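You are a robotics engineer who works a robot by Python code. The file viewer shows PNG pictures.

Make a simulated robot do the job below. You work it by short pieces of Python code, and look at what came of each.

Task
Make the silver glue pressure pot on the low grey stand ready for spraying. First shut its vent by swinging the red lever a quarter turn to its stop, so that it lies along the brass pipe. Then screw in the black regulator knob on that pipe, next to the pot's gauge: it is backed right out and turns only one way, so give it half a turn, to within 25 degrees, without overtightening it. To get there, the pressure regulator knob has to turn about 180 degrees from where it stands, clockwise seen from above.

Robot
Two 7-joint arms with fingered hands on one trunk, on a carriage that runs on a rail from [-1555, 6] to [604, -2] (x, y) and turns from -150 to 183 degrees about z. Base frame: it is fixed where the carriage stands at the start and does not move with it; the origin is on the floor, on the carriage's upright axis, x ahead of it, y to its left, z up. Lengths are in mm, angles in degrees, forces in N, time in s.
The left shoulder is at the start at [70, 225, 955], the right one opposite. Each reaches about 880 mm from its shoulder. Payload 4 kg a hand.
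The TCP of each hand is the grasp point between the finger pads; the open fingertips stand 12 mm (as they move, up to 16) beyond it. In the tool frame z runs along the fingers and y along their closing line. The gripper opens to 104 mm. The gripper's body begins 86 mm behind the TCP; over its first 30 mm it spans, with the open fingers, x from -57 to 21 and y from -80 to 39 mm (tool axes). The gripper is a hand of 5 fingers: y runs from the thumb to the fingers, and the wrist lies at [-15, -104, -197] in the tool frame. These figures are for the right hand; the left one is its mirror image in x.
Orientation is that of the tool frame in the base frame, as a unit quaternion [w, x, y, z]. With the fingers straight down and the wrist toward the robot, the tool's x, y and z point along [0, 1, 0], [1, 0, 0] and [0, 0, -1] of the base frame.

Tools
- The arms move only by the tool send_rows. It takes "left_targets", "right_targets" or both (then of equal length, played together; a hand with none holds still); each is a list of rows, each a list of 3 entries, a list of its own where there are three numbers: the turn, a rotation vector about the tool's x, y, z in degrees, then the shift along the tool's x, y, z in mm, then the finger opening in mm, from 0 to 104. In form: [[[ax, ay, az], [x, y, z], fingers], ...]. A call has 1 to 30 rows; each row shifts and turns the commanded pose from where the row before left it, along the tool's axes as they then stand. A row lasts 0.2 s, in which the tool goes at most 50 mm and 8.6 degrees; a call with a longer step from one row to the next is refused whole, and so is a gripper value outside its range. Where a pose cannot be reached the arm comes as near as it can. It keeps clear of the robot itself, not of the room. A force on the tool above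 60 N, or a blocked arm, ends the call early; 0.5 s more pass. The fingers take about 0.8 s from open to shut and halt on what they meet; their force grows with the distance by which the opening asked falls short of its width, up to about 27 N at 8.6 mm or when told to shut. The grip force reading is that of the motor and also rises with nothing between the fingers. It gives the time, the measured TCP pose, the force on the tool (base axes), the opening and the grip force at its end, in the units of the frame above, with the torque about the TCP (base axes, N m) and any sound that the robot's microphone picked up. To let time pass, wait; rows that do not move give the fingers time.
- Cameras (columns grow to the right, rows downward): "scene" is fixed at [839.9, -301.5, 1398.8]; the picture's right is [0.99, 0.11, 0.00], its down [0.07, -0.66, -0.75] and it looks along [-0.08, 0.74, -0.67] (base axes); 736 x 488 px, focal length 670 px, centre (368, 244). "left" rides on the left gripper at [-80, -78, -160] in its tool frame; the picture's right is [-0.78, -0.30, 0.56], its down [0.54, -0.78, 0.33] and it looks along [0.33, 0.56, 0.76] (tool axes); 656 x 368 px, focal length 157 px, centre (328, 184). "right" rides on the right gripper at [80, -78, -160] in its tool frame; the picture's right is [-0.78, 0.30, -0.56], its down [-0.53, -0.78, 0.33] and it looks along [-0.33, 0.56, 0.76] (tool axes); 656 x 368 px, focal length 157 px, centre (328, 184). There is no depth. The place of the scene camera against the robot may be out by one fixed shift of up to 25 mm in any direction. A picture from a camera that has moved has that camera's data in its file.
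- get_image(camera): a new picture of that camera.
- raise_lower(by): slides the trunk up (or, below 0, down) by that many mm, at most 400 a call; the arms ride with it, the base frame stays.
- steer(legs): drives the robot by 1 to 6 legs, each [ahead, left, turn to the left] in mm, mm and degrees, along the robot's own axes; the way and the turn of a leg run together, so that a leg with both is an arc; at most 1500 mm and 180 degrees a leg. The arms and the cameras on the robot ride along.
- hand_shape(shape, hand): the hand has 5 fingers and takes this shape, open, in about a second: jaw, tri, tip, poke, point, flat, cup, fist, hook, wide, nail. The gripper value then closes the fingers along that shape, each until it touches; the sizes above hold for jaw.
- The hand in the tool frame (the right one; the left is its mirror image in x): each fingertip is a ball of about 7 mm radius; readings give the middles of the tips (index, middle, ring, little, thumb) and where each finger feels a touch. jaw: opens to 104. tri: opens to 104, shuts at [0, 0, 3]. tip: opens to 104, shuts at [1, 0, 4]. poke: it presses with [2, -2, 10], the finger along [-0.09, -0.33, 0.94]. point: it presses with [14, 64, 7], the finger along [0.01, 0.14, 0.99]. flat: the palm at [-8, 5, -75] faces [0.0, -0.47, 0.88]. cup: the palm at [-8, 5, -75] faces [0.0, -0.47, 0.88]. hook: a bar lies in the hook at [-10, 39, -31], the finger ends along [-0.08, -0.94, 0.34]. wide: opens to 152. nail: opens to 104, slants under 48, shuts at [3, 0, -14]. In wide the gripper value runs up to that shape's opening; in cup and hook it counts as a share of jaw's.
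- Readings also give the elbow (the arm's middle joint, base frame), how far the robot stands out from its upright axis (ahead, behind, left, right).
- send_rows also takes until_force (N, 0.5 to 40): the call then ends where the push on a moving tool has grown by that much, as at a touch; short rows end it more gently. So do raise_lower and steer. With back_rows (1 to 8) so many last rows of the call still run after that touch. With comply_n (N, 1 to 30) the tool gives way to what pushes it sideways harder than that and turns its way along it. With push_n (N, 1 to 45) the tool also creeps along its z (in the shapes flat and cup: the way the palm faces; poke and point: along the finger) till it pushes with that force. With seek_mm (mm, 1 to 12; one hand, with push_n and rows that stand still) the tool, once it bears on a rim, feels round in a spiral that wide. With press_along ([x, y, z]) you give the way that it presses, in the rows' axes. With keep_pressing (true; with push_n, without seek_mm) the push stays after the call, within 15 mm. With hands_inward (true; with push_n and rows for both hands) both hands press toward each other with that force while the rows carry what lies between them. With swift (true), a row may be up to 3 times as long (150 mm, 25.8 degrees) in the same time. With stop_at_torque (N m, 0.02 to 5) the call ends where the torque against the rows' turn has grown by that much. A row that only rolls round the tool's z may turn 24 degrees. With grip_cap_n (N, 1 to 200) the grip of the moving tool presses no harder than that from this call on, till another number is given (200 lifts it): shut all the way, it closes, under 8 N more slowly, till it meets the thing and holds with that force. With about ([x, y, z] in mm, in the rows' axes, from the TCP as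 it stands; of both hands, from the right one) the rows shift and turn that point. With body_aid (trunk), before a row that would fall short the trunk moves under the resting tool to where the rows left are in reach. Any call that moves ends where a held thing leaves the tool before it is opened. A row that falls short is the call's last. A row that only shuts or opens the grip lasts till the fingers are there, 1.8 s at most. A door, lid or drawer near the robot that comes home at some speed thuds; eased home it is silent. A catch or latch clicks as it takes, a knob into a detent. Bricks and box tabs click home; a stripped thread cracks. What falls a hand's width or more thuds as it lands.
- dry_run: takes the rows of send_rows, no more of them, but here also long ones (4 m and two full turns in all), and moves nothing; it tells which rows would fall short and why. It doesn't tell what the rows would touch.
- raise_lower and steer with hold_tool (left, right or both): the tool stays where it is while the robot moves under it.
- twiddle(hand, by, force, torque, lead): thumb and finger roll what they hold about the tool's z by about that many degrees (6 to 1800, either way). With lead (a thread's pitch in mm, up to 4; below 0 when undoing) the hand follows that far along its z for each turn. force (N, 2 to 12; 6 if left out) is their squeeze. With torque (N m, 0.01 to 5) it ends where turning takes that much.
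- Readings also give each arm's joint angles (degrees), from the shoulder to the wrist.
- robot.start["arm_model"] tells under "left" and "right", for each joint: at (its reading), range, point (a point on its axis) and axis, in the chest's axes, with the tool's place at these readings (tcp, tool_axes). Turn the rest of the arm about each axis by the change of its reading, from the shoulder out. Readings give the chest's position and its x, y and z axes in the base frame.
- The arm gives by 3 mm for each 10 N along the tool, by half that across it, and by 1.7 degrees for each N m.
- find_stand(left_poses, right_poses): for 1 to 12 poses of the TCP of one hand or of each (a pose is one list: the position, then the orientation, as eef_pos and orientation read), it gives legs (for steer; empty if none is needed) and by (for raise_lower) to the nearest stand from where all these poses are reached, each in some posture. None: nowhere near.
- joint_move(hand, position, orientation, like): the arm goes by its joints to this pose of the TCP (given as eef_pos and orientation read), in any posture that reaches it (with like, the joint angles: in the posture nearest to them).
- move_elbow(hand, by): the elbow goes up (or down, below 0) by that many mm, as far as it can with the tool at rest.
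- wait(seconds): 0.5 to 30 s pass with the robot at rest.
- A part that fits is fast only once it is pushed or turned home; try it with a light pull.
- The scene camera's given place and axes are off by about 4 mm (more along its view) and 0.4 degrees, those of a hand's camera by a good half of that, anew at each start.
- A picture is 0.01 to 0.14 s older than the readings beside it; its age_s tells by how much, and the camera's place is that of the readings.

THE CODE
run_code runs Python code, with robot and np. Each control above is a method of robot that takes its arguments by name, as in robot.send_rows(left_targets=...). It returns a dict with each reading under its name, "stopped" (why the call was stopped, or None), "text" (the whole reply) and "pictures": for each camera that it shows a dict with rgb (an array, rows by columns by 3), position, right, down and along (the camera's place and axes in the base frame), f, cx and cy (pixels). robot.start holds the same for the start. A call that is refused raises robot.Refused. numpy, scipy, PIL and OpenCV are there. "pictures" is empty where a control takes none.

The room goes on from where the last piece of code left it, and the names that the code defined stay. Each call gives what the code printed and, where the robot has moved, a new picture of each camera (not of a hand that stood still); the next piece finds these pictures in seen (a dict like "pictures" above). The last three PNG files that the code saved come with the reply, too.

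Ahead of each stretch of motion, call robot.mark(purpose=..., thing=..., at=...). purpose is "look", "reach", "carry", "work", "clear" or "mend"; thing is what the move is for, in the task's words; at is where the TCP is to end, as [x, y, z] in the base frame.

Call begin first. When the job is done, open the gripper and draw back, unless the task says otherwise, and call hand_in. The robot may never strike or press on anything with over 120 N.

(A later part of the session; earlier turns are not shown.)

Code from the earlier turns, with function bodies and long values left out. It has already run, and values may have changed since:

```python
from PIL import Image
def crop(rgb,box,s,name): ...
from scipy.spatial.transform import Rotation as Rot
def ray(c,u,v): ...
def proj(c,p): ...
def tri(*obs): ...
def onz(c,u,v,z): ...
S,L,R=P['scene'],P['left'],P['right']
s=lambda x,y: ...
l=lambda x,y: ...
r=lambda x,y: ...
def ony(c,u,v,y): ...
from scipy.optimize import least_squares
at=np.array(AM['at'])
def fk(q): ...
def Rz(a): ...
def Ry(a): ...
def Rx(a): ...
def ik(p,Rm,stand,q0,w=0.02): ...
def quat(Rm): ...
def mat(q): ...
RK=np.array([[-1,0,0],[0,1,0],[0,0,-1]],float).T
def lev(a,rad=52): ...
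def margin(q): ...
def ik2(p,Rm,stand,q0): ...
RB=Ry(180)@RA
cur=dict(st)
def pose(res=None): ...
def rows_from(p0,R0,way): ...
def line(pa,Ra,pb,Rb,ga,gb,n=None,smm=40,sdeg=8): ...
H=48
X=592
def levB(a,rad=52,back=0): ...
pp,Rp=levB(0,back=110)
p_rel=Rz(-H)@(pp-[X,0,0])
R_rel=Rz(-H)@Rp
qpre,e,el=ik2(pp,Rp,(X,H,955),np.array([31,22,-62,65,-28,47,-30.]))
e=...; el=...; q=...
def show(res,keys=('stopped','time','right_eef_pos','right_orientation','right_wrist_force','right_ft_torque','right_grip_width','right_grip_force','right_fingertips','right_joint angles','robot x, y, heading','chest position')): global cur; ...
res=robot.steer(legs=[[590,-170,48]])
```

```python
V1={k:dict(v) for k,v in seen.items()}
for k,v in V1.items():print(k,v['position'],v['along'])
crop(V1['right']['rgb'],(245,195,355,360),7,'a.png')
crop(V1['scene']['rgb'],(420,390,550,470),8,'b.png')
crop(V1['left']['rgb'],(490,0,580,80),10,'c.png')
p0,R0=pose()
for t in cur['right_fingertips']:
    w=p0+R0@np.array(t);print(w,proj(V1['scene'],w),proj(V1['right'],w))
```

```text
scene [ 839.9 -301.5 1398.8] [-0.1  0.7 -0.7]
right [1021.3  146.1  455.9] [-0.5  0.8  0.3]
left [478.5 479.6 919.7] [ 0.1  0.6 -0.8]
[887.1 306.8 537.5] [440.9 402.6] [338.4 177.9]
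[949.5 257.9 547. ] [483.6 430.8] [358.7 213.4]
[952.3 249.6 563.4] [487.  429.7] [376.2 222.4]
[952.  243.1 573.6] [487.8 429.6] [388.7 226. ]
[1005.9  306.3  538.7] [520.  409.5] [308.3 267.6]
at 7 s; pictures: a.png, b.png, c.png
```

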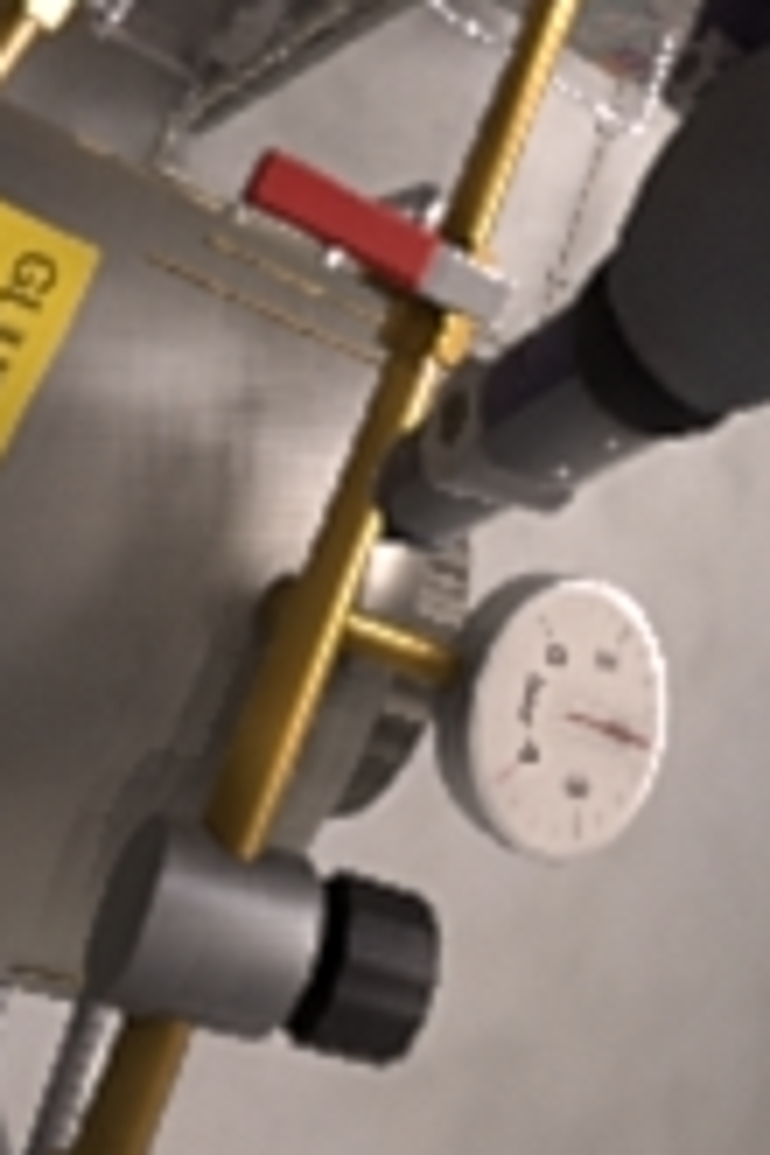

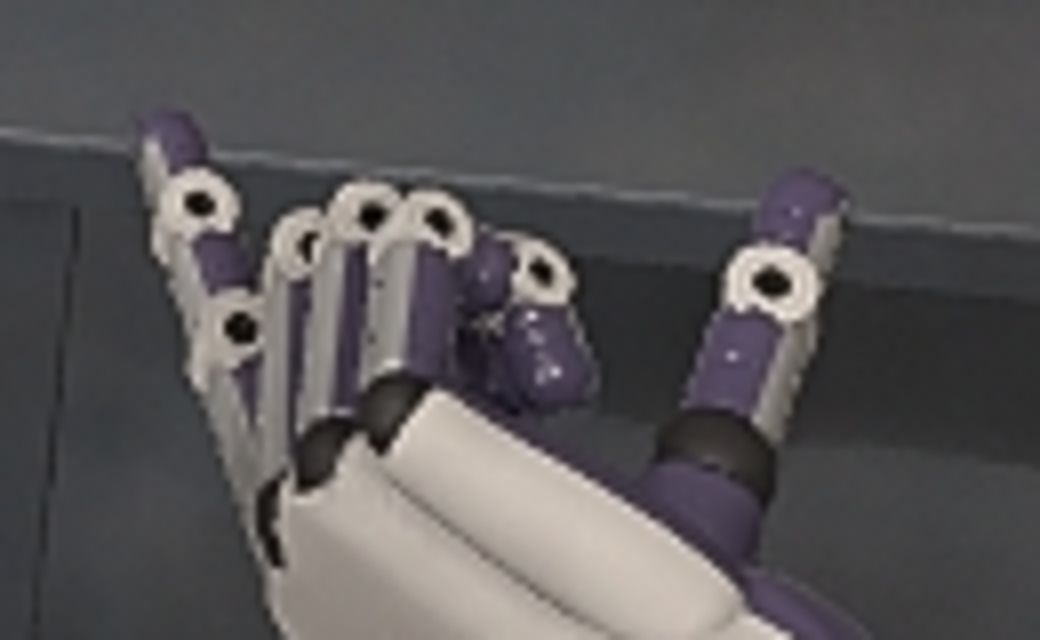

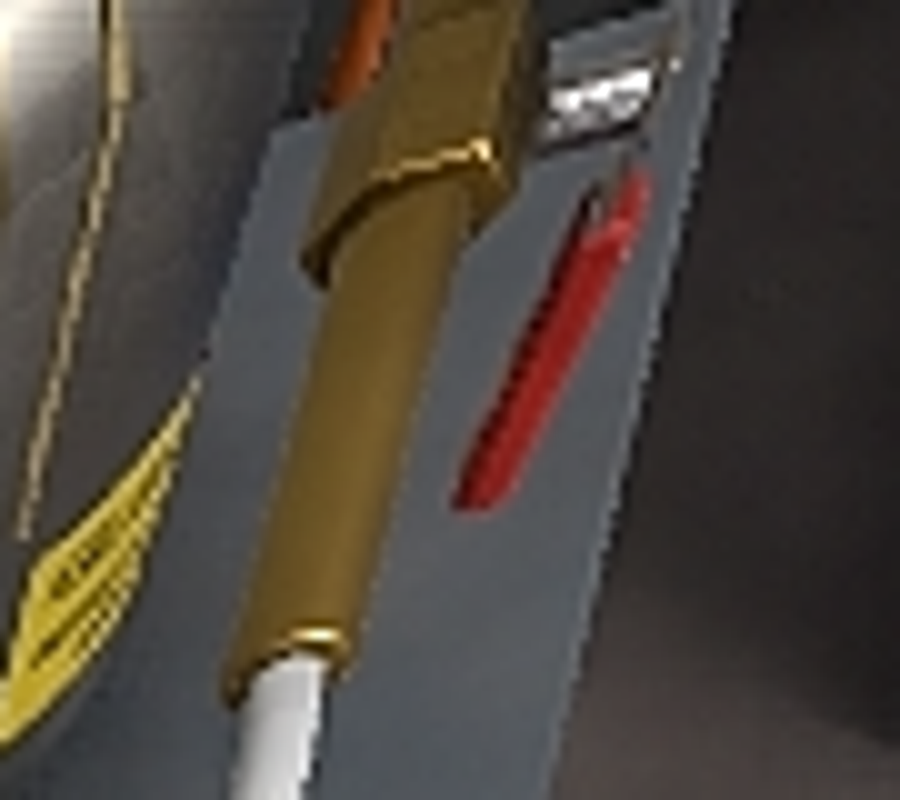

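```python
R1,L1=V1['right'],V1['left']
r1=lambda x,y:(R1,245+x/7,195+y/7)
l1=lambda x,y:(L1,490+x/10,y/10)
sa=lambda x,y:('S',455+x/14,295+y/14)
sb=lambda x,y:('S',555+x/10,280+y/10)
s4=lambda x,y:('S',390+x/4,200+y/4)
obs={
 'botF':[sa(312,908),r1(267,180),l(550,351),r(890,193)],
 'botFL':[sa(250,903),r1(277,152),l1(492,512)],
 'botFR':[sa(378,912),r1(256,207)],
 'topFL':[sa(295,600),r1(440,240),l1(628,245)],
 'topFR':[sa(428,612),r1(415,290)],
 'platetop':[sa(388,432),r1(503,309),l1(672,50)],
 'pipeend':[s4(75,443),l1(285,672),l(505,380),(R1,326.5,190.5)],
 'gaugec':[s4(612,380),r1(572,717)],
 'regbot':[r1(127,905),sb(150,515)],
 'knobtop':[sb(248,198),r1(402,978)],
}
names=list(obs)
known=[(p0+R0@np.array(cur['right_fingertips'][0]),(441.6,407.9)),(p0+R0@np.array(cur['right_fingertips'][4]),(520.25,415.6))]
def Sx(d):
    c=dict(S);c['position']=S['position']+d;return c
def f(x):
    c=Sx(x[:3]);out=[x[:3]/15]
    for w,uv in known:out.append((proj(c,w)-uv)/1.5)
    for i,n in enumerate(names):
        for cam,u,v in obs[n]:
            cc=c if isinstance(cam,str) else cam
            out.append((proj(cc,x[3+3*i:6+3*i])-[u,v])/(0.7 if isinstance(cam,str) else 1.0))
    return np.concatenate(out)
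x0=np.r_[0,0,0,np.concatenate([tri(*[((S if isinstance(o[0],str) else o[0]),o[1],o[2]) for o in obs[n]])[0] for n in names])]
o=least_squares(f,x0,loss='soft_l1');print(o.x[:3]);SC=Sx(o.x[:3])
for i,n in enumerate(names):
    w=o.x[3+3*i:6+3*i]
    print(n,w,[(proj(SC if isinstance(c,str) else c,w)-[u,v]) for c,u,v in obs[n]])
for w,uv in known:print(proj(SC,w)-uv)
```

```text
[-1.5 14.2 -5.2]
botF [943.7 419.6 520. ] [array([ 0.1, -0.2]), array([-0.2, -0.7]), array([-0., -1.]), array([0.1, 0. ])]
botFL [936.6 420.3 519.2] [array([ 0.1, -0.2]), array([-0.3, -0.4]), array([0.3, 0. ])]
botFR [951.2 418.7 521.1] [array([ 0.1, -0. ]), array([ 0.1, -0.3])]
topFL [936.1 421.1 571.2] [array([-0. ,  0.4]), array([ 0.4, -0.3]), array([-0.8, -0.7])]
topFR [951.2 422.7 570. ] [array([-0.,  0.]), array([-0. ,  0.1])]
platetop [943.7 425.  597.1] [array([-0. ,  0.1]), array([-0.1, -0.3]), array([-0.2, -0.4])]
pipeend [826.2 450.1 591.7] [array([-0.1, -0.1]), array([0.4, 0.3]), array([0.2, 0.6]), array([-0.2,  1.4])]
gaugec [1026.4  437.7  662.9] [array([-0.2, -0. ]), array([-0.1,  0.4])]
regbot [1085.6  450.1  572.3] [array([-0. ,  0.2]), array([-0.2, -0. ])]
knobtop [1086.3  451.6  644.5] [array([-0.2, -0. ]), array([-0. ,  0.3])]
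[0.3 0.6]
[ 1.9 -0. ]
at 7 s; pictures: none, as the robot has not moved
```

```python
piv=np.array([943.7,423,591.])
RAD=54
p0,R0=pose()
pg,Rg=levB(0,RAD)
rv=Rot.from_matrix(Rg@R0.T).as_rotvec()
way=[(p0+(pg-p0)*t,Rot.from_rotvec(rv*t).as_matrix()@R0,g) for t,g in zip((0.2,0.48,0.73,0.89,0.97,1.0),(85,65,48,40,40,40))]
robot.mark(purpose='reach',thing='red vent lever',at=[float(v) for v in pg])
res=robot.send_rows(right_targets=rows_from(p0,R0,way));show(res)
cmd=(pg,Rg)
```

```text
time: 8.9
left_eef_pos: [471.6, 592.5, 760.2]
left_orientation: [-0.001, 0.362, 0.932, 0.0]
left_wrist_force: [0.5, 0.2, -0.4]
left_ft_torque: [0.02, 0.03, 0.03]
left_grip_width: 103.3
left_grip_force: 0.0
left_shape: jaw
left_fingertips: [[-6.3, 57.8, 2.7], [11.2, 59.1, 4.5], [28.3, 59.6, -0.3], [42.8, 57.2, -18.7], [-0.1, -59.3, 2.1]]
left_joint angles: [-29.0, 53.4, 55.9, 126.3, 70.2, -87.1, 4.3]
left_elbow: [206.0, 327.7, 784.3]
right_eef_pos: [943.5, 424.0, 535.5]
right_orientation: [0.501, -0.5, 0.499, 0.5]
right_wrist_force: [0.4, 1.1, -0.5]
right_ft_torque: [0.0, -0.01, 0.0]
right_grip_width: 39.5
right_grip_force: 0.1
right_shape: tip
right_fingertips: [[0.8, 25.7, 3.4], [-9.2, -4.7, -46.9], [-25.6, -7.6, -55.2], [-36.0, -8.5, -61.0], [0.0, -28.3, 3.0]]
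right_joint angles: [28.5, 22.9, -56.5, 65.3, -30.9, 48.3, -28.9]
right_elbow: [999.6, -62.1, 679.0]
right joints allow a turn about the tool's z of: [180.0, -50.0]
trunk travel left (down, up): [-450.0, 490.0]
robot x, y, heading: [589.3, 1.5, 47.7]
stands out: [588.0, 1681.0, 1836.0, 423.0]
chest position: [587.9, -2.0, 955.2]
chest axes: [[0.6748, 0.738, 0.0], [-0.738, 0.6748, 0.0], [0.0, 0.0, 1.0]]
at 9 s; pictures: scene, right
```

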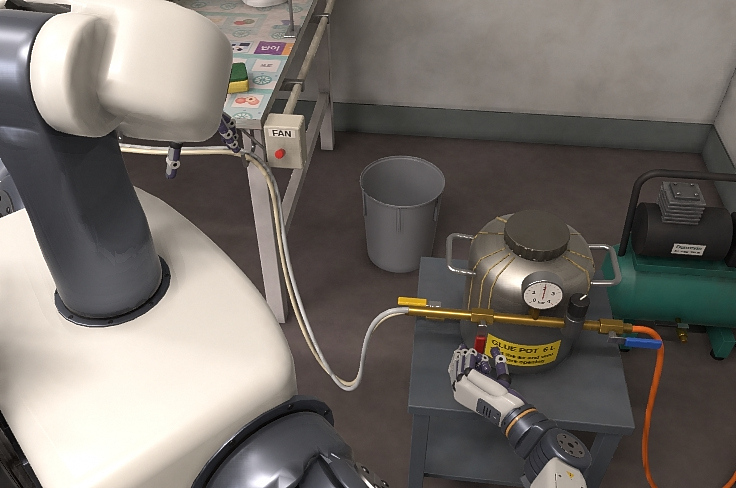

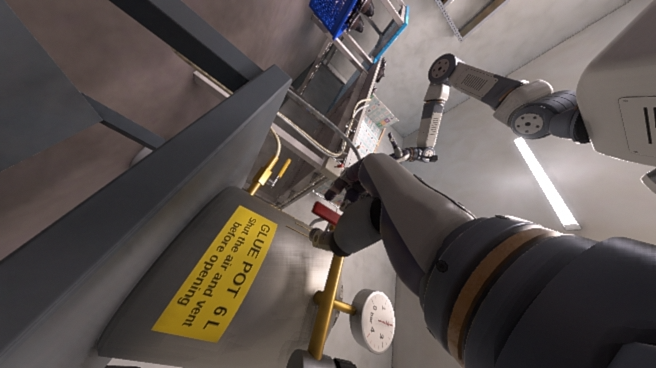

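```python
from PIL import ImageDraw
V2={k:dict(v) for k,v in seen.items()}
def over(c,rgb,box,s,name,ptsl):
    im=Image.fromarray(rgb).crop(box);im=im.resize((im.width*s,im.height*s),Image.BICUBIC)
    d=ImageDraw.Draw(im)
    for w in ptsl:
        u,v=(proj(c,w)-box[:2])*s
        d.ellipse([u-3,v-3,u+3,v+3],fill=(0,255,0))
    im.save(name)
def tips(res=None):
    res=res or cur
    p,Rm=pose(res);return [p+Rm@np.array(res['right_fingertips'][i]) for i in (0,4)]
lp=[[936.3,420.3,520],[951.3,420.3,520],[936.3,420.5,570.5],[951.3,420.5,570.5]]
over(V2['right'],V2['right']['rgb'],(295,170,365,260),12,'a.png',lp+tips())
over(SC,V2['scene']['rgb'],(440,305,525,385),12,'b.png',lp+tips())
im=robot.get_image(camera='left');print(im['pictures'].keys())
Lc=im['pictures']['left']
over(Lc,Lc['rgb'],(505,0,605,80),10,'c.png',lp+tips())
print(tips())
```

```text
dict_keys(['left'])
[array([917.8, 427.4, 534.7]), array([971.8, 427. , 535.6])]
at 9 s; pictures: a.png, b.png, c.png
```

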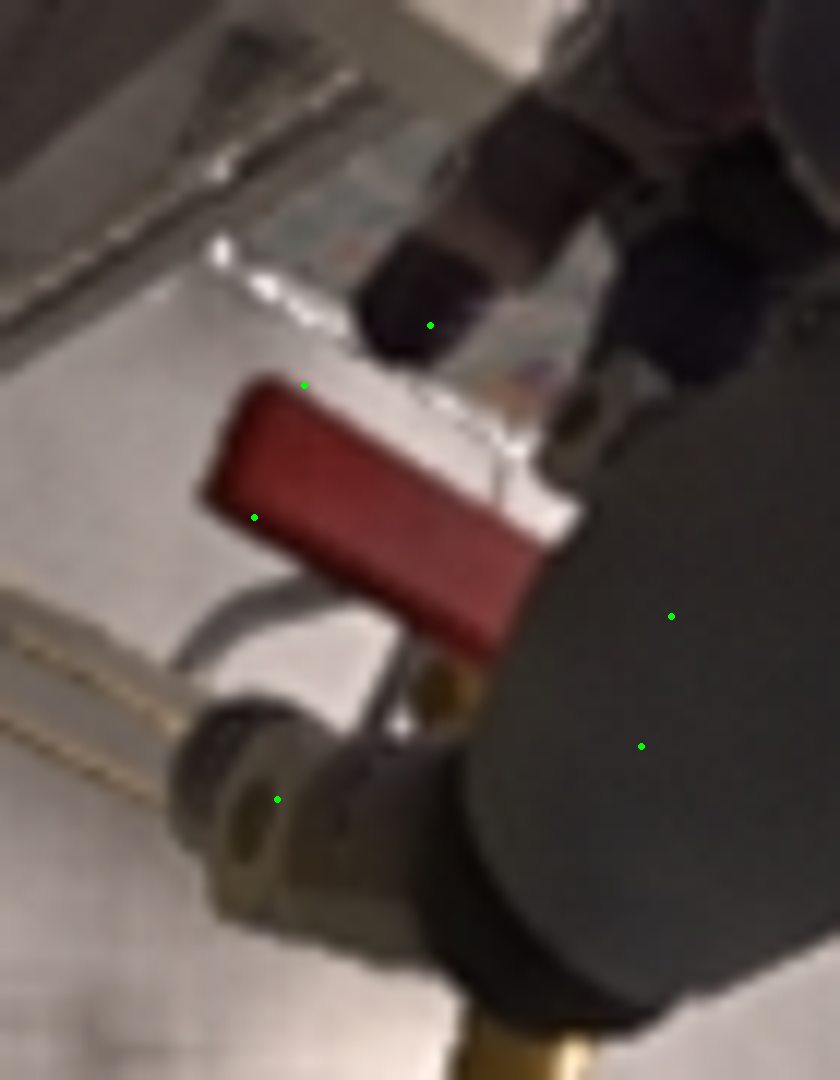

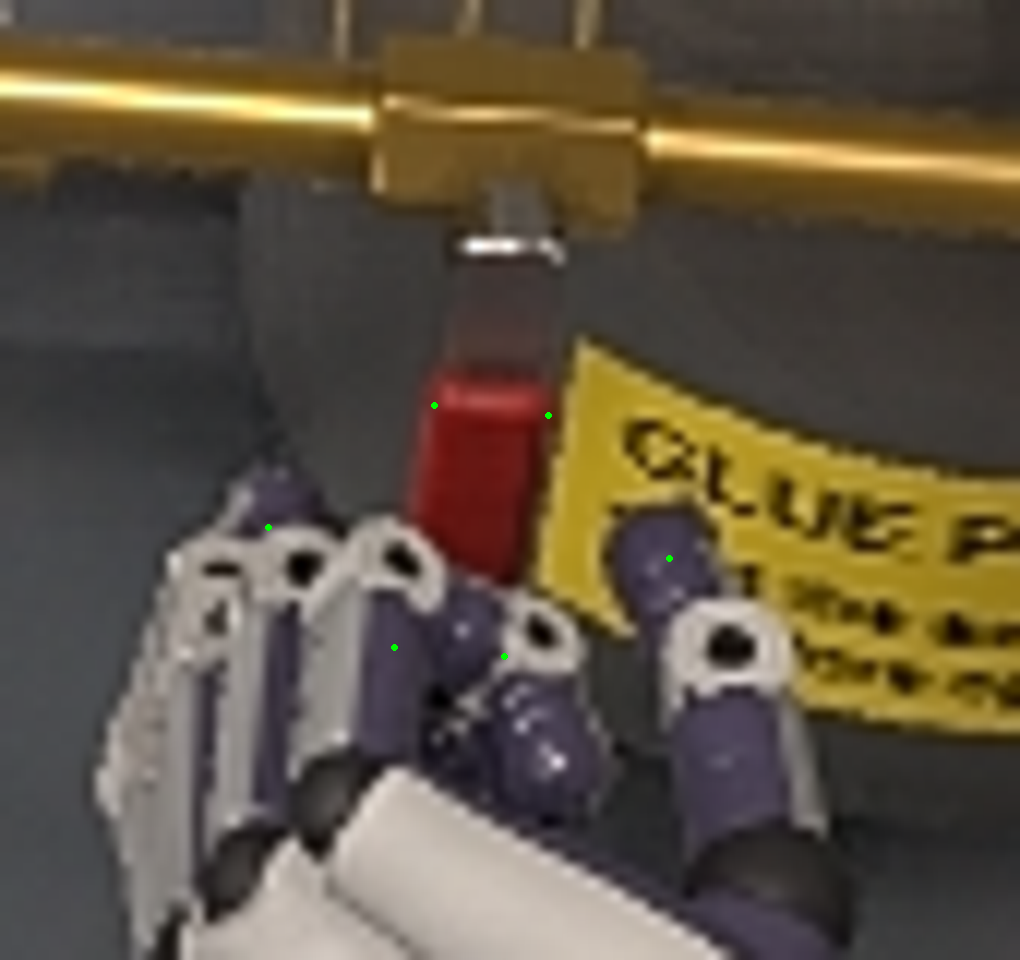

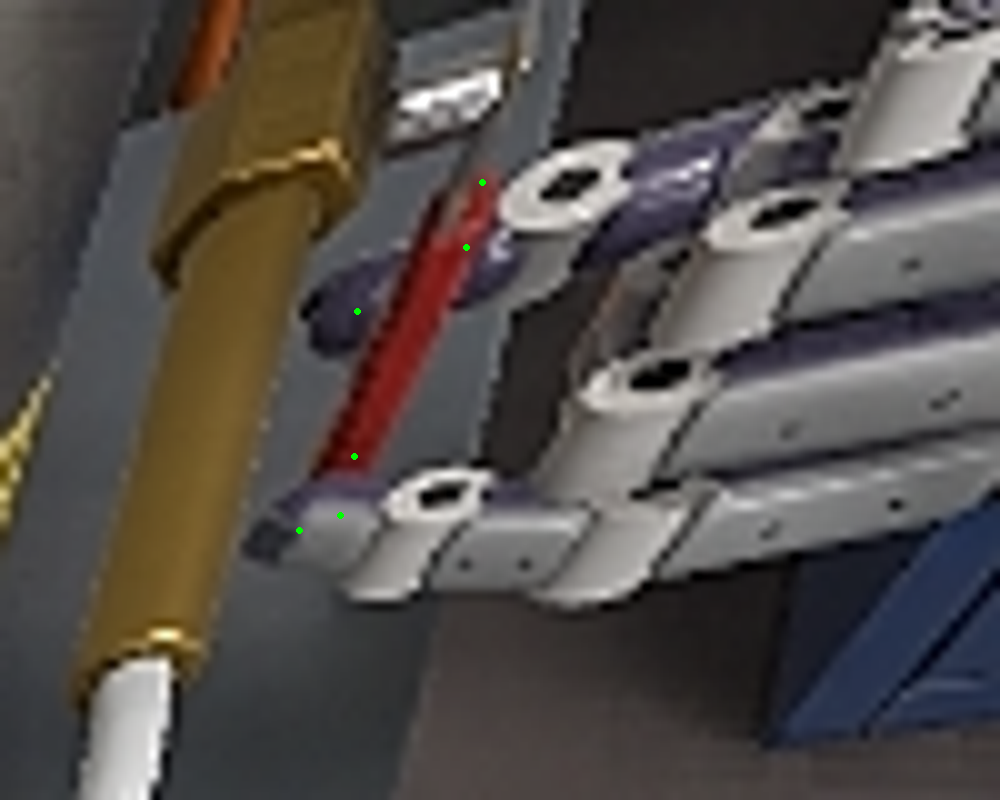

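```python
def brief(res):
    global cur
    cur=res
    skip=('left_','trunk travel','stands out','chest','robot x')
    print('\n'.join(x for x in res['text'].split('\n') if not x.startswith(skip)));print('stopped',res['stopped'])
robot.mark(purpose='work',thing='red vent lever',at=[float(v) for v in levB(90,55.5)[0]])
res=robot.send_rows(right_targets=[[[0,0,0],[0,0,0],0]],grip_cap_n=18);brief(res)
res=robot.send_rows(right_targets=[[[0,0,4],[0,0,0],0]]*3,about=[-55.5,0,0],until_force=14);brief(res)
```

```text
time: 10.9
right_eef_pos: [942.8, 424.5, 535.2]
right_orientation: [0.501, -0.499, 0.499, 0.5]
right_wrist_force: [0.1, 2.5, -0.3]
right_mean force: [-0.09, 0.49, -0.01]
right_ft_torque: [0.0, 0.01, -0.06]
right_grip_width: 11.1
right_grip_force: 18.1
right_shape: tip
right_fingertips: [[1.0, 11.6, 4.2], [-9.1, -3.7, -53.0], [-25.0, -8.0, -61.0], [-35.9, -7.7, -66.0], [-0.3, -14.1, 3.0]]
right_touch: [[1.2, 6.7, 2.5], -, -, -, [-0.3, -8.6, 3.7]]
right_joint angles: [28.6, 22.8, -56.5, 65.2, -30.9, 48.3, -28.9]
right_elbow: [999.6, -62.1, 679.0]
right joints allow a turn about the tool's z of: [180.0, -50.0]
stopped None
time: 12.0
right_eef_pos: [937.6, 424.0, 537.8]
right_orientation: [0.447, -0.444, 0.55, 0.549]
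right_wrist_force: [4.6, 2.1, -0.1]
right_ft_torque: [-0.01, 0.05, -0.01]
right_grip_width: 10.2
right_grip_force: 17.8
right_shape: tip
right_fingertips: [[3.4, 9.6, 3.6], [-9.2, -1.9, -59.0], [-25.4, -4.2, -65.5], [-36.6, -5.3, -69.9], [0.0, -14.6, 2.9]]
right_touch: [[2.1, 5.8, 2.8], -, -, -, [-0.3, -9.6, 3.3]]
right_joint angles: [26.7, 20.0, -54.1, 61.2, -25.1, 53.7, -26.0]
right_elbow: [979.9, -57.4, 669.9]
right joints allow a turn about the tool's z of: [160.0, -60.0]
stopped None
at 12 s; pictures: scene, right
```

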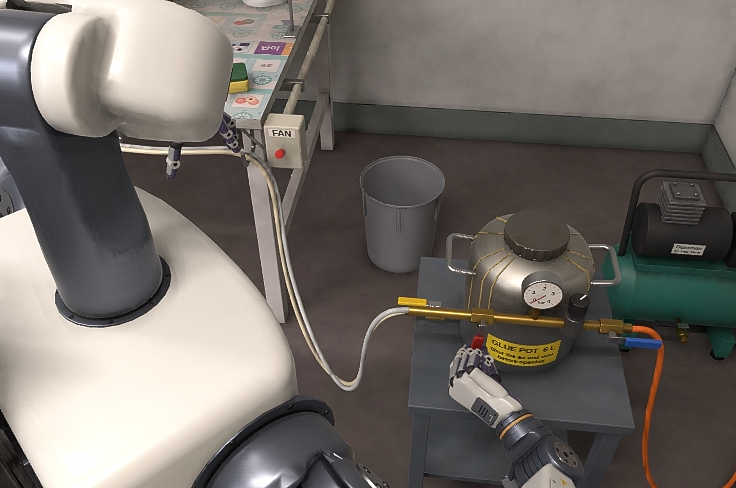

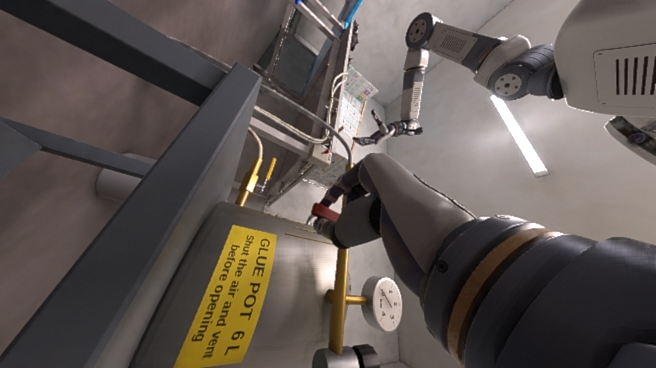

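```python
V3={k:dict(v) for k,v in seen.items()}
def levpts(a):
    return [np.array([943.7,420.4,591])+Ry(a)@np.array([dx,0,-rr]) for dx in (-7.5,7.5) for rr in (20.5,71)]
over(V3['right'],V3['right']['rgb'],(295,170,365,260),12,'a.png',levpts(0)+tips())
over(SC,V3['scene']['rgb'],(440,305,525,385),12,'b.png',levpts(0)+tips())
Lc=robot.get_image(camera='left')['pictures']['left']
over(Lc,Lc['rgb'],(505,0,605,80),10,'c.png',levpts(0)+tips())
print(tips(),Rot.from_matrix(pose()[1]@RB.T).as_rotvec(degrees=True))
print(cur['text'])
```

```text
[array([927.5, 427.6, 536.5]), array([951.9, 426.8, 534.8])] [ 0.1 11.9 -0.2]
time: 12.0
left_eef_pos: [472.0, 592.7, 760.2]
left_orientation: [-0.001, 0.362, 0.932, 0.0]
left_wrist_force: [-0.1, -0.1, -0.7]
left_ft_torque: [0.03, 0.01, -0.02]
left_grip_width: 103.3
left_grip_force: 0.1
left_shape: jaw
left_fingertips: [[-6.3, 57.8, 2.7], [11.2, 59.1, 4.5], [28.3, 59.6, -0.3], [42.8, 57.2, -18.7], [-0.1, -59.3, 2.1]]
left_joint angles: [-29.0, 53.4, 55.9, 126.3, 70.2, -87.1, 4.3]
left_elbow: [206.0, 327.7, 784.3]
right_eef_pos: [937.6, 424.0, 537.8]
right_orientation: [0.447, -0.444, 0.55, 0.549]
right_wrist_force: [4.6, 2.1, -0.1]
right_ft_torque: [-0.01, 0.05, -0.01]
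right_grip_width: 10.2
right_grip_force: 17.8
right_shape: tip
right_fingertips: [[3.4, 9.6, 3.6], [-9.2, -1.9, -59.0], [-25.4, -4.2, -65.5], [-36.6, -5.3, -69.9], [0.0, -14.6, 2.9]]
right_touch: [[2.1, 5.8, 2.8], -, -, -, [-0.3, -9.6, 3.3]]
right_joint angles: [26.7, 20.0, -54.1, 61.2, -25.1, 53.7, -26.0]
right_elbow: [979.9, -57.4, 669.9]
right joints allow a turn about the tool's z of: [160.0, -60.0]
trunk travel left (down, up): [-450.0, 490.0]
robot x, y, heading: [589.3, 1.5, 47.7]
stands out: [573.0, 1681.0, 1836.0, 407.0]
chest position: [588.3, -1.8, 955.2]
chest axes: [[0.6749, 0.7379, -0.0004], [-0.7379, 0.6749, 0.0002], [0.0005, 0.0002, 1.0]]
at 12 s; pictures: a.png, b.png, c.png
```

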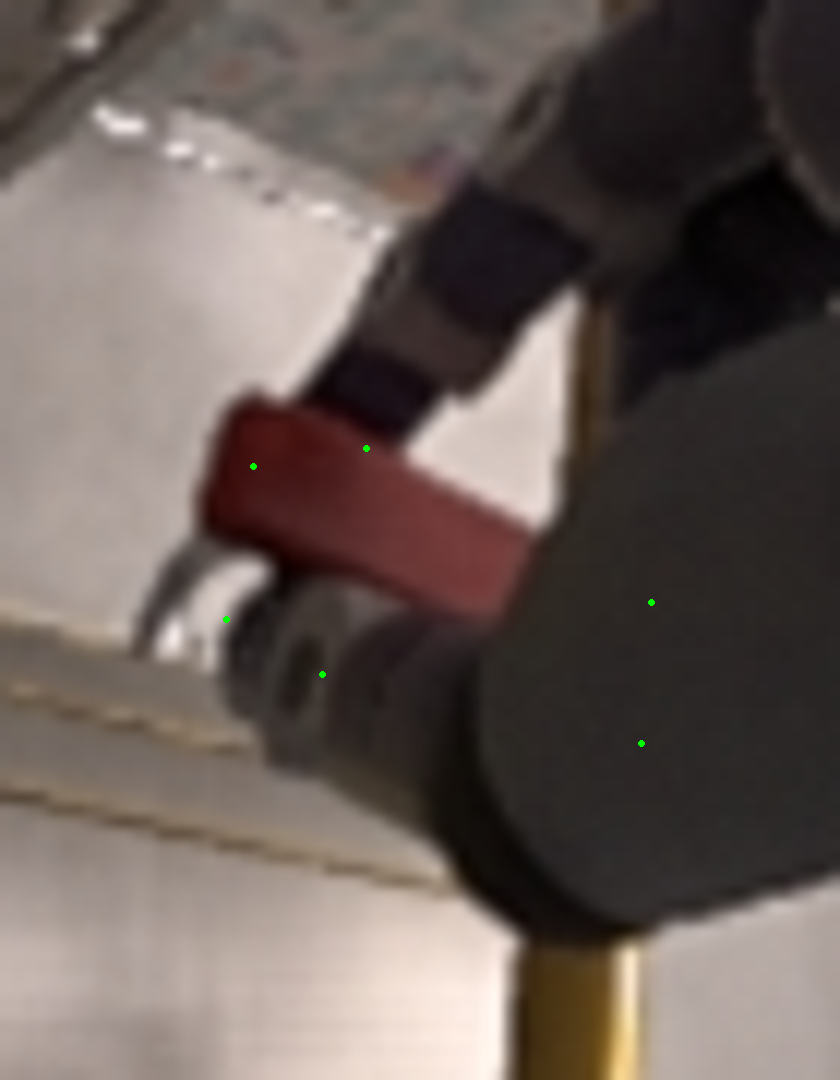

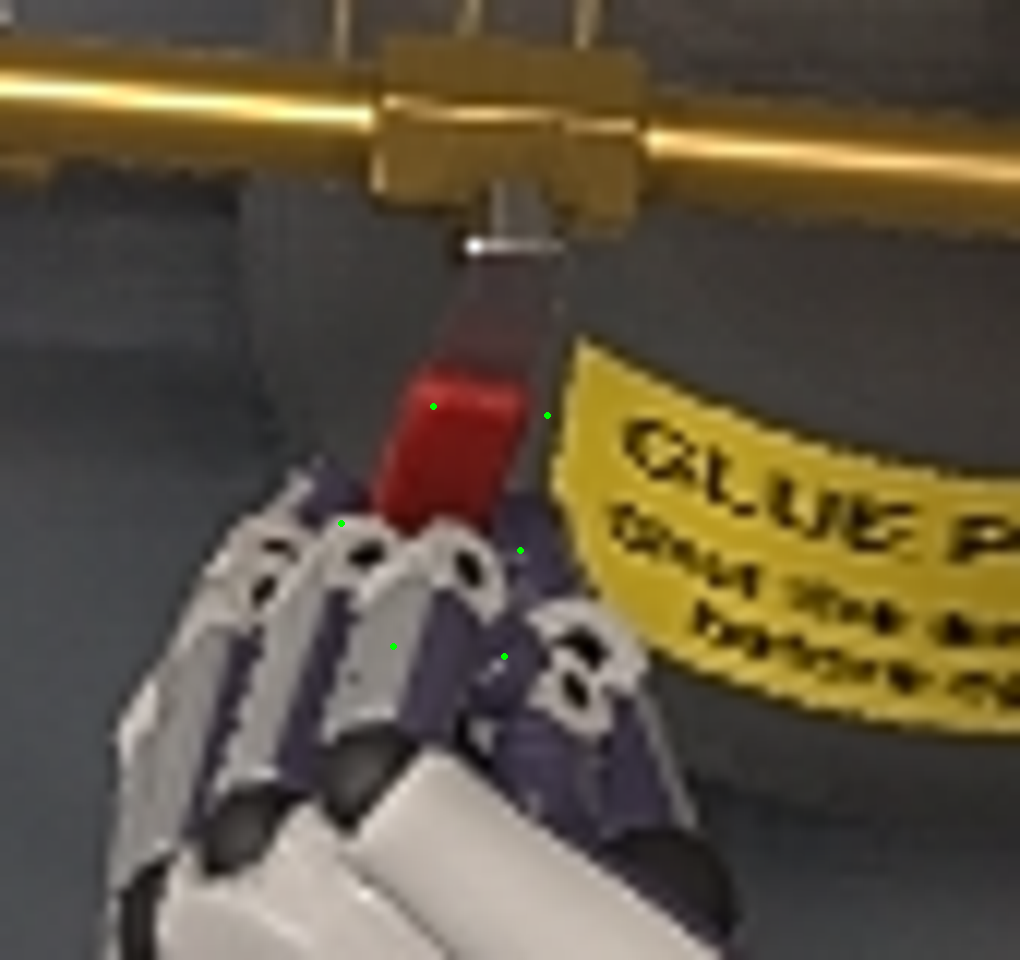

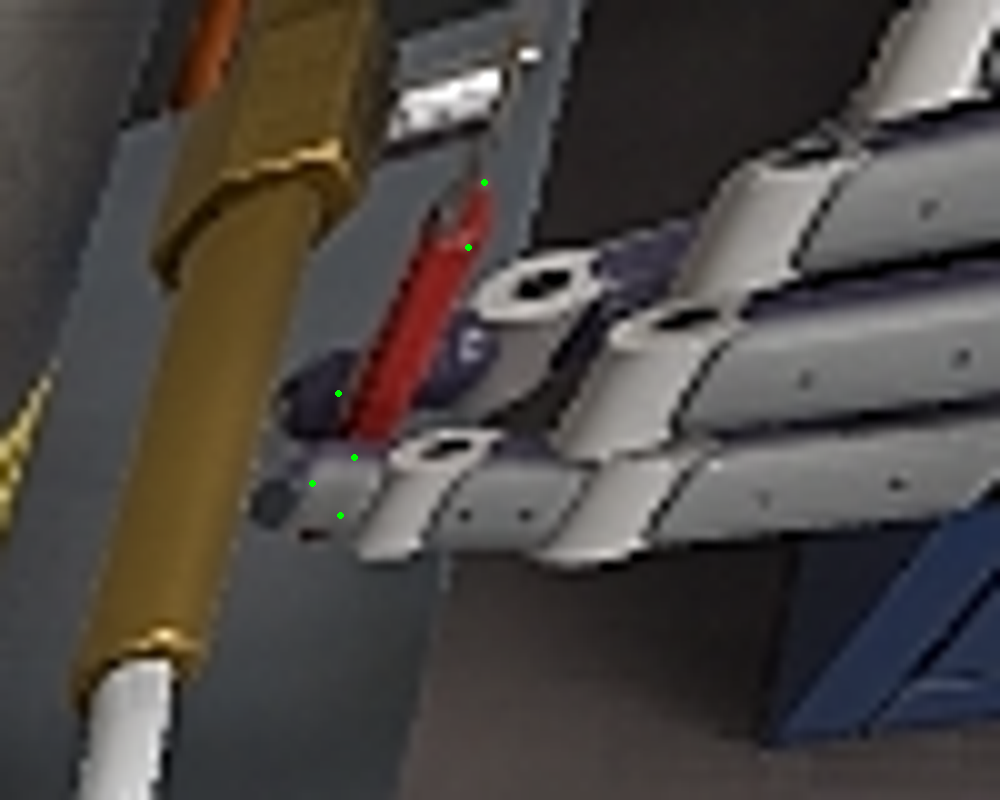

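```python
def ang():
    t=tips();m=(t[0]+t[1])/2-piv
    return round(float(np.degrees(np.arctan2(-m[0],-m[2]))),1),round(float(np.hypot(m[0],m[2])),1),Rot.from_matrix(pose()[1]@RB.T).as_rotvec(degrees=True)
res=robot.send_rows(right_targets=[[[0,0,7],[0,0,0],0]]*10,about=[-55.5,0,0],until_force=14);brief(res);print(ang())
```

```text
time: 15.3
right_eef_pos: [891.2, 423.8, 579.9]
right_orientation: [0.05, -0.049, 0.706, 0.705]
right_wrist_force: [3.2, 1.7, -3.5]
right_ft_torque: [0.0, -0.07, -0.05]
right_grip_width: 9.8
right_grip_force: 18.2
right_shape: tip
right_fingertips: [[1.9, 10.6, 4.1], [-9.2, -1.9, -59.0], [-25.4, -4.2, -65.5], [-36.6, -5.3, -69.9], [1.9, -14.6, 2.8]]
right_touch: [[2.1, 5.8, 4.1], -, -, -, [1.9, -9.8, 3.0]]
right_joint angles: [13.2, 7.4, -44.4, 60.9, 5.0, 61.4, 2.3]
right_elbow: [883.1, -54.6, 628.7]
right joints allow a turn about the tool's z of: [80.0, -120.0]
stopped None
(76.1, 55.7, array([ 0. , 82. , -0.1]))
at 15 s; pictures: scene, right
```

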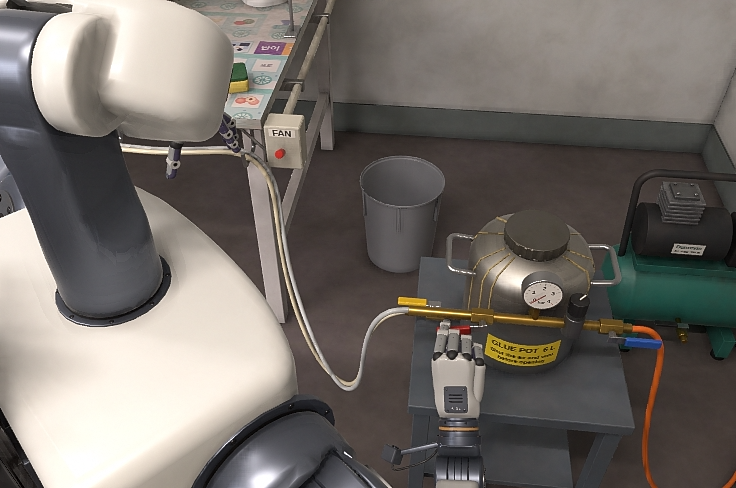

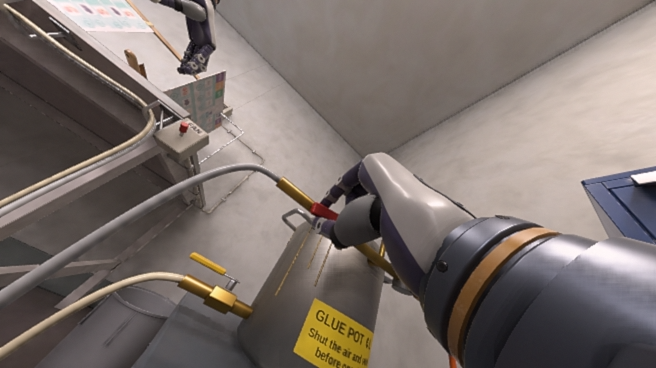

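```python
res=robot.send_rows(right_targets=[[[0,0,3],[0,0,0],0]]*8,about=[-55.5,0,0],until_force=5);brief(res);print(ang())
```

```text
time: 17.1
right_eef_pos: [890.0, 424.9, 593.9]
right_orientation: [-0.039, 0.042, 0.709, 0.703]
right_wrist_force: [0.1, 0.0, -1.8]
right_ft_torque: [-0.02, -0.11, 0.03]
right_grip_width: 9.3
right_grip_force: 18.1
right_shape: tip
right_fingertips: [[2.8, 8.9, 4.3], [-9.2, -1.9, -59.0], [-25.4, -4.2, -65.5], [-36.6, -5.3, -69.9], [0.7, -15.8, 3.3]]
right_touch: [[3.0, 5.2, 3.7], -, -, -, [0.5, -11.5, 2.6]]
right_joint angles: [9.4, 5.5, -42.2, 65.3, 11.4, 57.3, 8.0]
right_elbow: [860.6, -62.5, 618.0]
right joints allow a turn about the tool's z of: [60.0, -130.0]
stopped in row 7 (right hand): the force on the tool changed by as much as was asked; the commanded pose now lies on the row's line, as far along as the tool got
stopped stopped in row 7 (right hand): the force on the tool changed by as much as was asked; the commanded pose now lies on the row's line, as far along as the tool got
(89.6, 55.8, array([-0.2, 96.6, -0.6]))
at 17 s; pictures: scene, right
```

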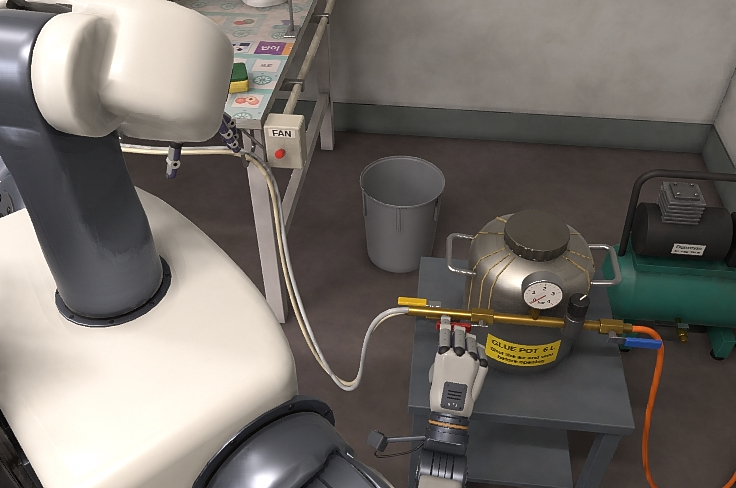

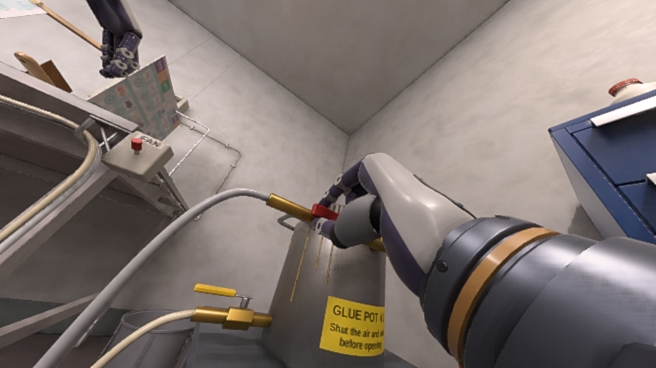

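```python
V4={k:dict(v) for k,v in seen.items()}
over(V4['right'],V4['right']['rgb'],(270,165,370,260),10,'a.png',levpts(90)+tips())
over(SC,V4['scene']['rgb'],(420,295,505,365),12,'b.png',levpts(90)+tips())
```

```text
at 17 s; pictures: a.png, b.png
```

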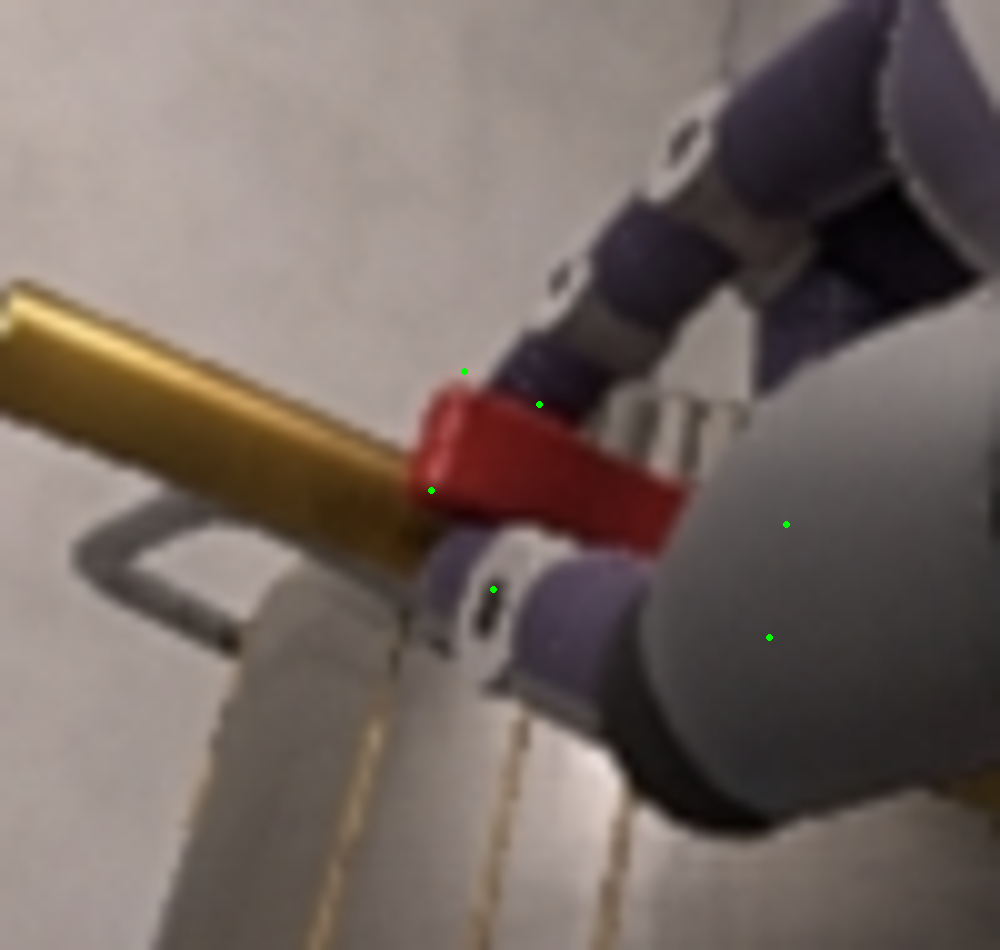

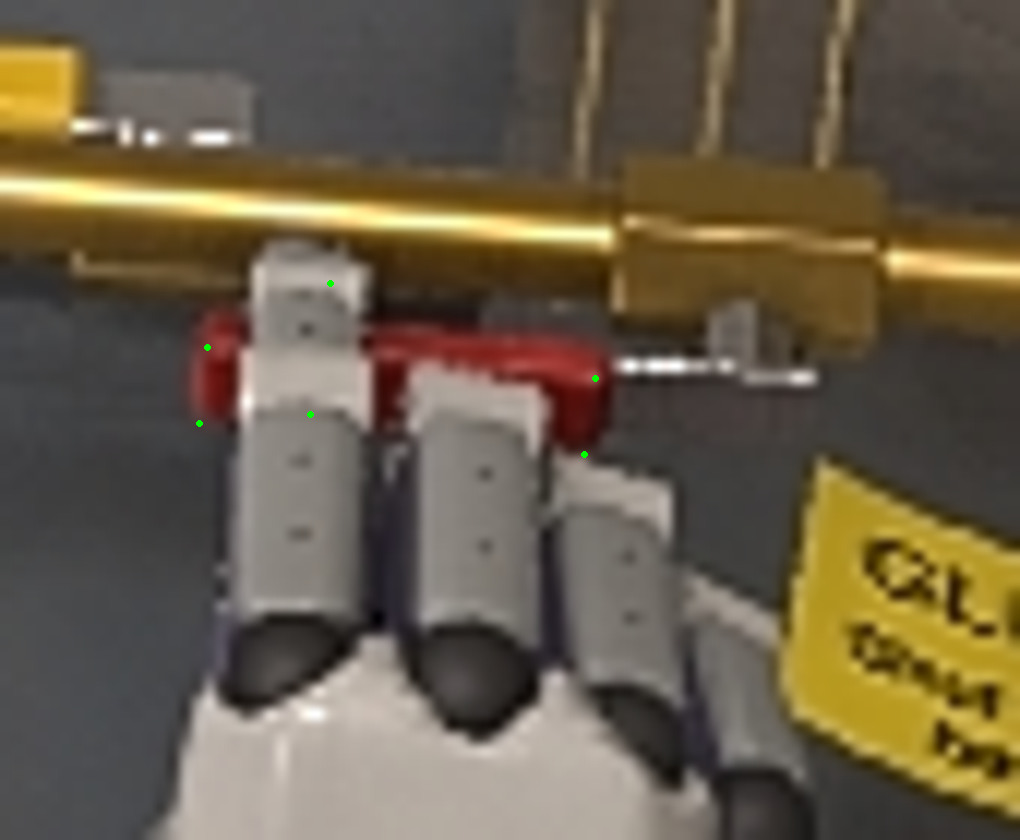

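```python
from scipy.interpolate import CubicSpline
K=np.array([1086.2,451.2,644.5])
a=onz(SC,555+250/10,280+197/10,K[2]);b=onz(SC,555+318/10,280+150/10,K[2])
print('mark',a,b,np.degrees(np.arctan2(*(b-a)[1::-1])))
circ=lambda c,r,n=16:[c+[r*np.cos(t),r*np.sin(t),0] for t in np.linspace(0,2*np.pi,n,endpoint=False)]
kp=circ(K,16)+circ(K-[0,0,23],16)
over(SC,V4['scene']['rgb'],(555,280,605,340),16,'a.png',kp)
over(R1,R1['rgb'],(250,305,320,360),14,'b.png',kp)
p0,R0=pose()
RKy=Rz(-8)@RK
ctrl=np.array([p0,[895,388,598],[945,360,632],[1025,368,688],[1076,412,714],[1086,449,695]])
frac=np.array([0,0.03,0.27,0.62,0.9,1.0])
tt=np.array([0,2,5,9,12,15.])
sp=CubicSpline(tt,ctrl,bc_type='natural');from scipy.interpolate import PchipInterpolator as Pc
sf=Pc(tt,frac)
rv=Rot.from_matrix(RKy@R0.T).as_rotvec()
way=[(sp(t),Rot.from_rotvec(rv*float(sf(t))).as_matrix()@R0,52) for t in np.arange(1,16)]
rows=[[[0,0,0],[0,0,0],45]]+rows_from(p0,R0,way)
print([ (round(np.linalg.norm(x[0]),1),round(np.linalg.norm(x[1]))) for x in rows])
hp=np.array([[0,33,4],[0,-33,4],[0,45,-20],[0,-45,-25],[0,55,-50],[-10,45,-30],[-40,40,-40],[10,-55,-70],[10,55,-80]])
G=np.array([1026.4,447,661])
for w in way:
    print(w[0],round(min(np.linalg.norm(w[0]+w[1]@h-G) for h in hp)-33-10))
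print(robot.dry_run(right_targets=rows+[[[0,0,0],[0,0,62],52]])['text'])
```

```text
mark [1086.8  451.9  644.5] [1098.6  463.2  644.5] 43.83294918563587
[(np.float64(0.0), 0), (np.float64(0.8), 20), (np.float64(1.9), 18), (np.float64(4.9), 20), (np.float64(8.2), 23), (np.float64(8.4), 25), (np.float64(7.6), 25), (np.float64(7.8), 25), (np.float64(7.9), 25), (np.float64(8.0), 25), (np.float64(9.1), 27), (np.float64(9.3), 25), (np.float64(6.7), 21), (np.float64(4.2), 16), (np.float64(3.3), 14), (np.float64(1.5), 15)]
[890.3 405.3 594.6] 83
[895. 388. 598.] 90
[907.1 375.  606.2] 88
[924.8 365.9 618.1] 77
[945. 360. 632.] 61
[965.2 356.7 646.3] 48
[985.2 356.4 660.6] 36
[1005.   359.9  674.6] 27
[1025.  368.  688.] 22
[1044.9  380.8  700.3] 22
[1062.7  396.4  709.7] 27
[1076.  412.  714.] 34
[1083.2  425.7  711.7] 37
[1085.7  437.8  704.6] 36
[1086.  449.  695.] 27
every row is in reach
right fingertips at the last pose, as now bent (base frame): [[1085.0, 458.0, 628.0], [1095.0, 445.0, 691.0], [1111.0, 441.0, 698.0], [1122.0, 438.0, 702.0], [1083.0, 433.0, 629.0]]
at 17 s; pictures: scene, a.png, b.png
```

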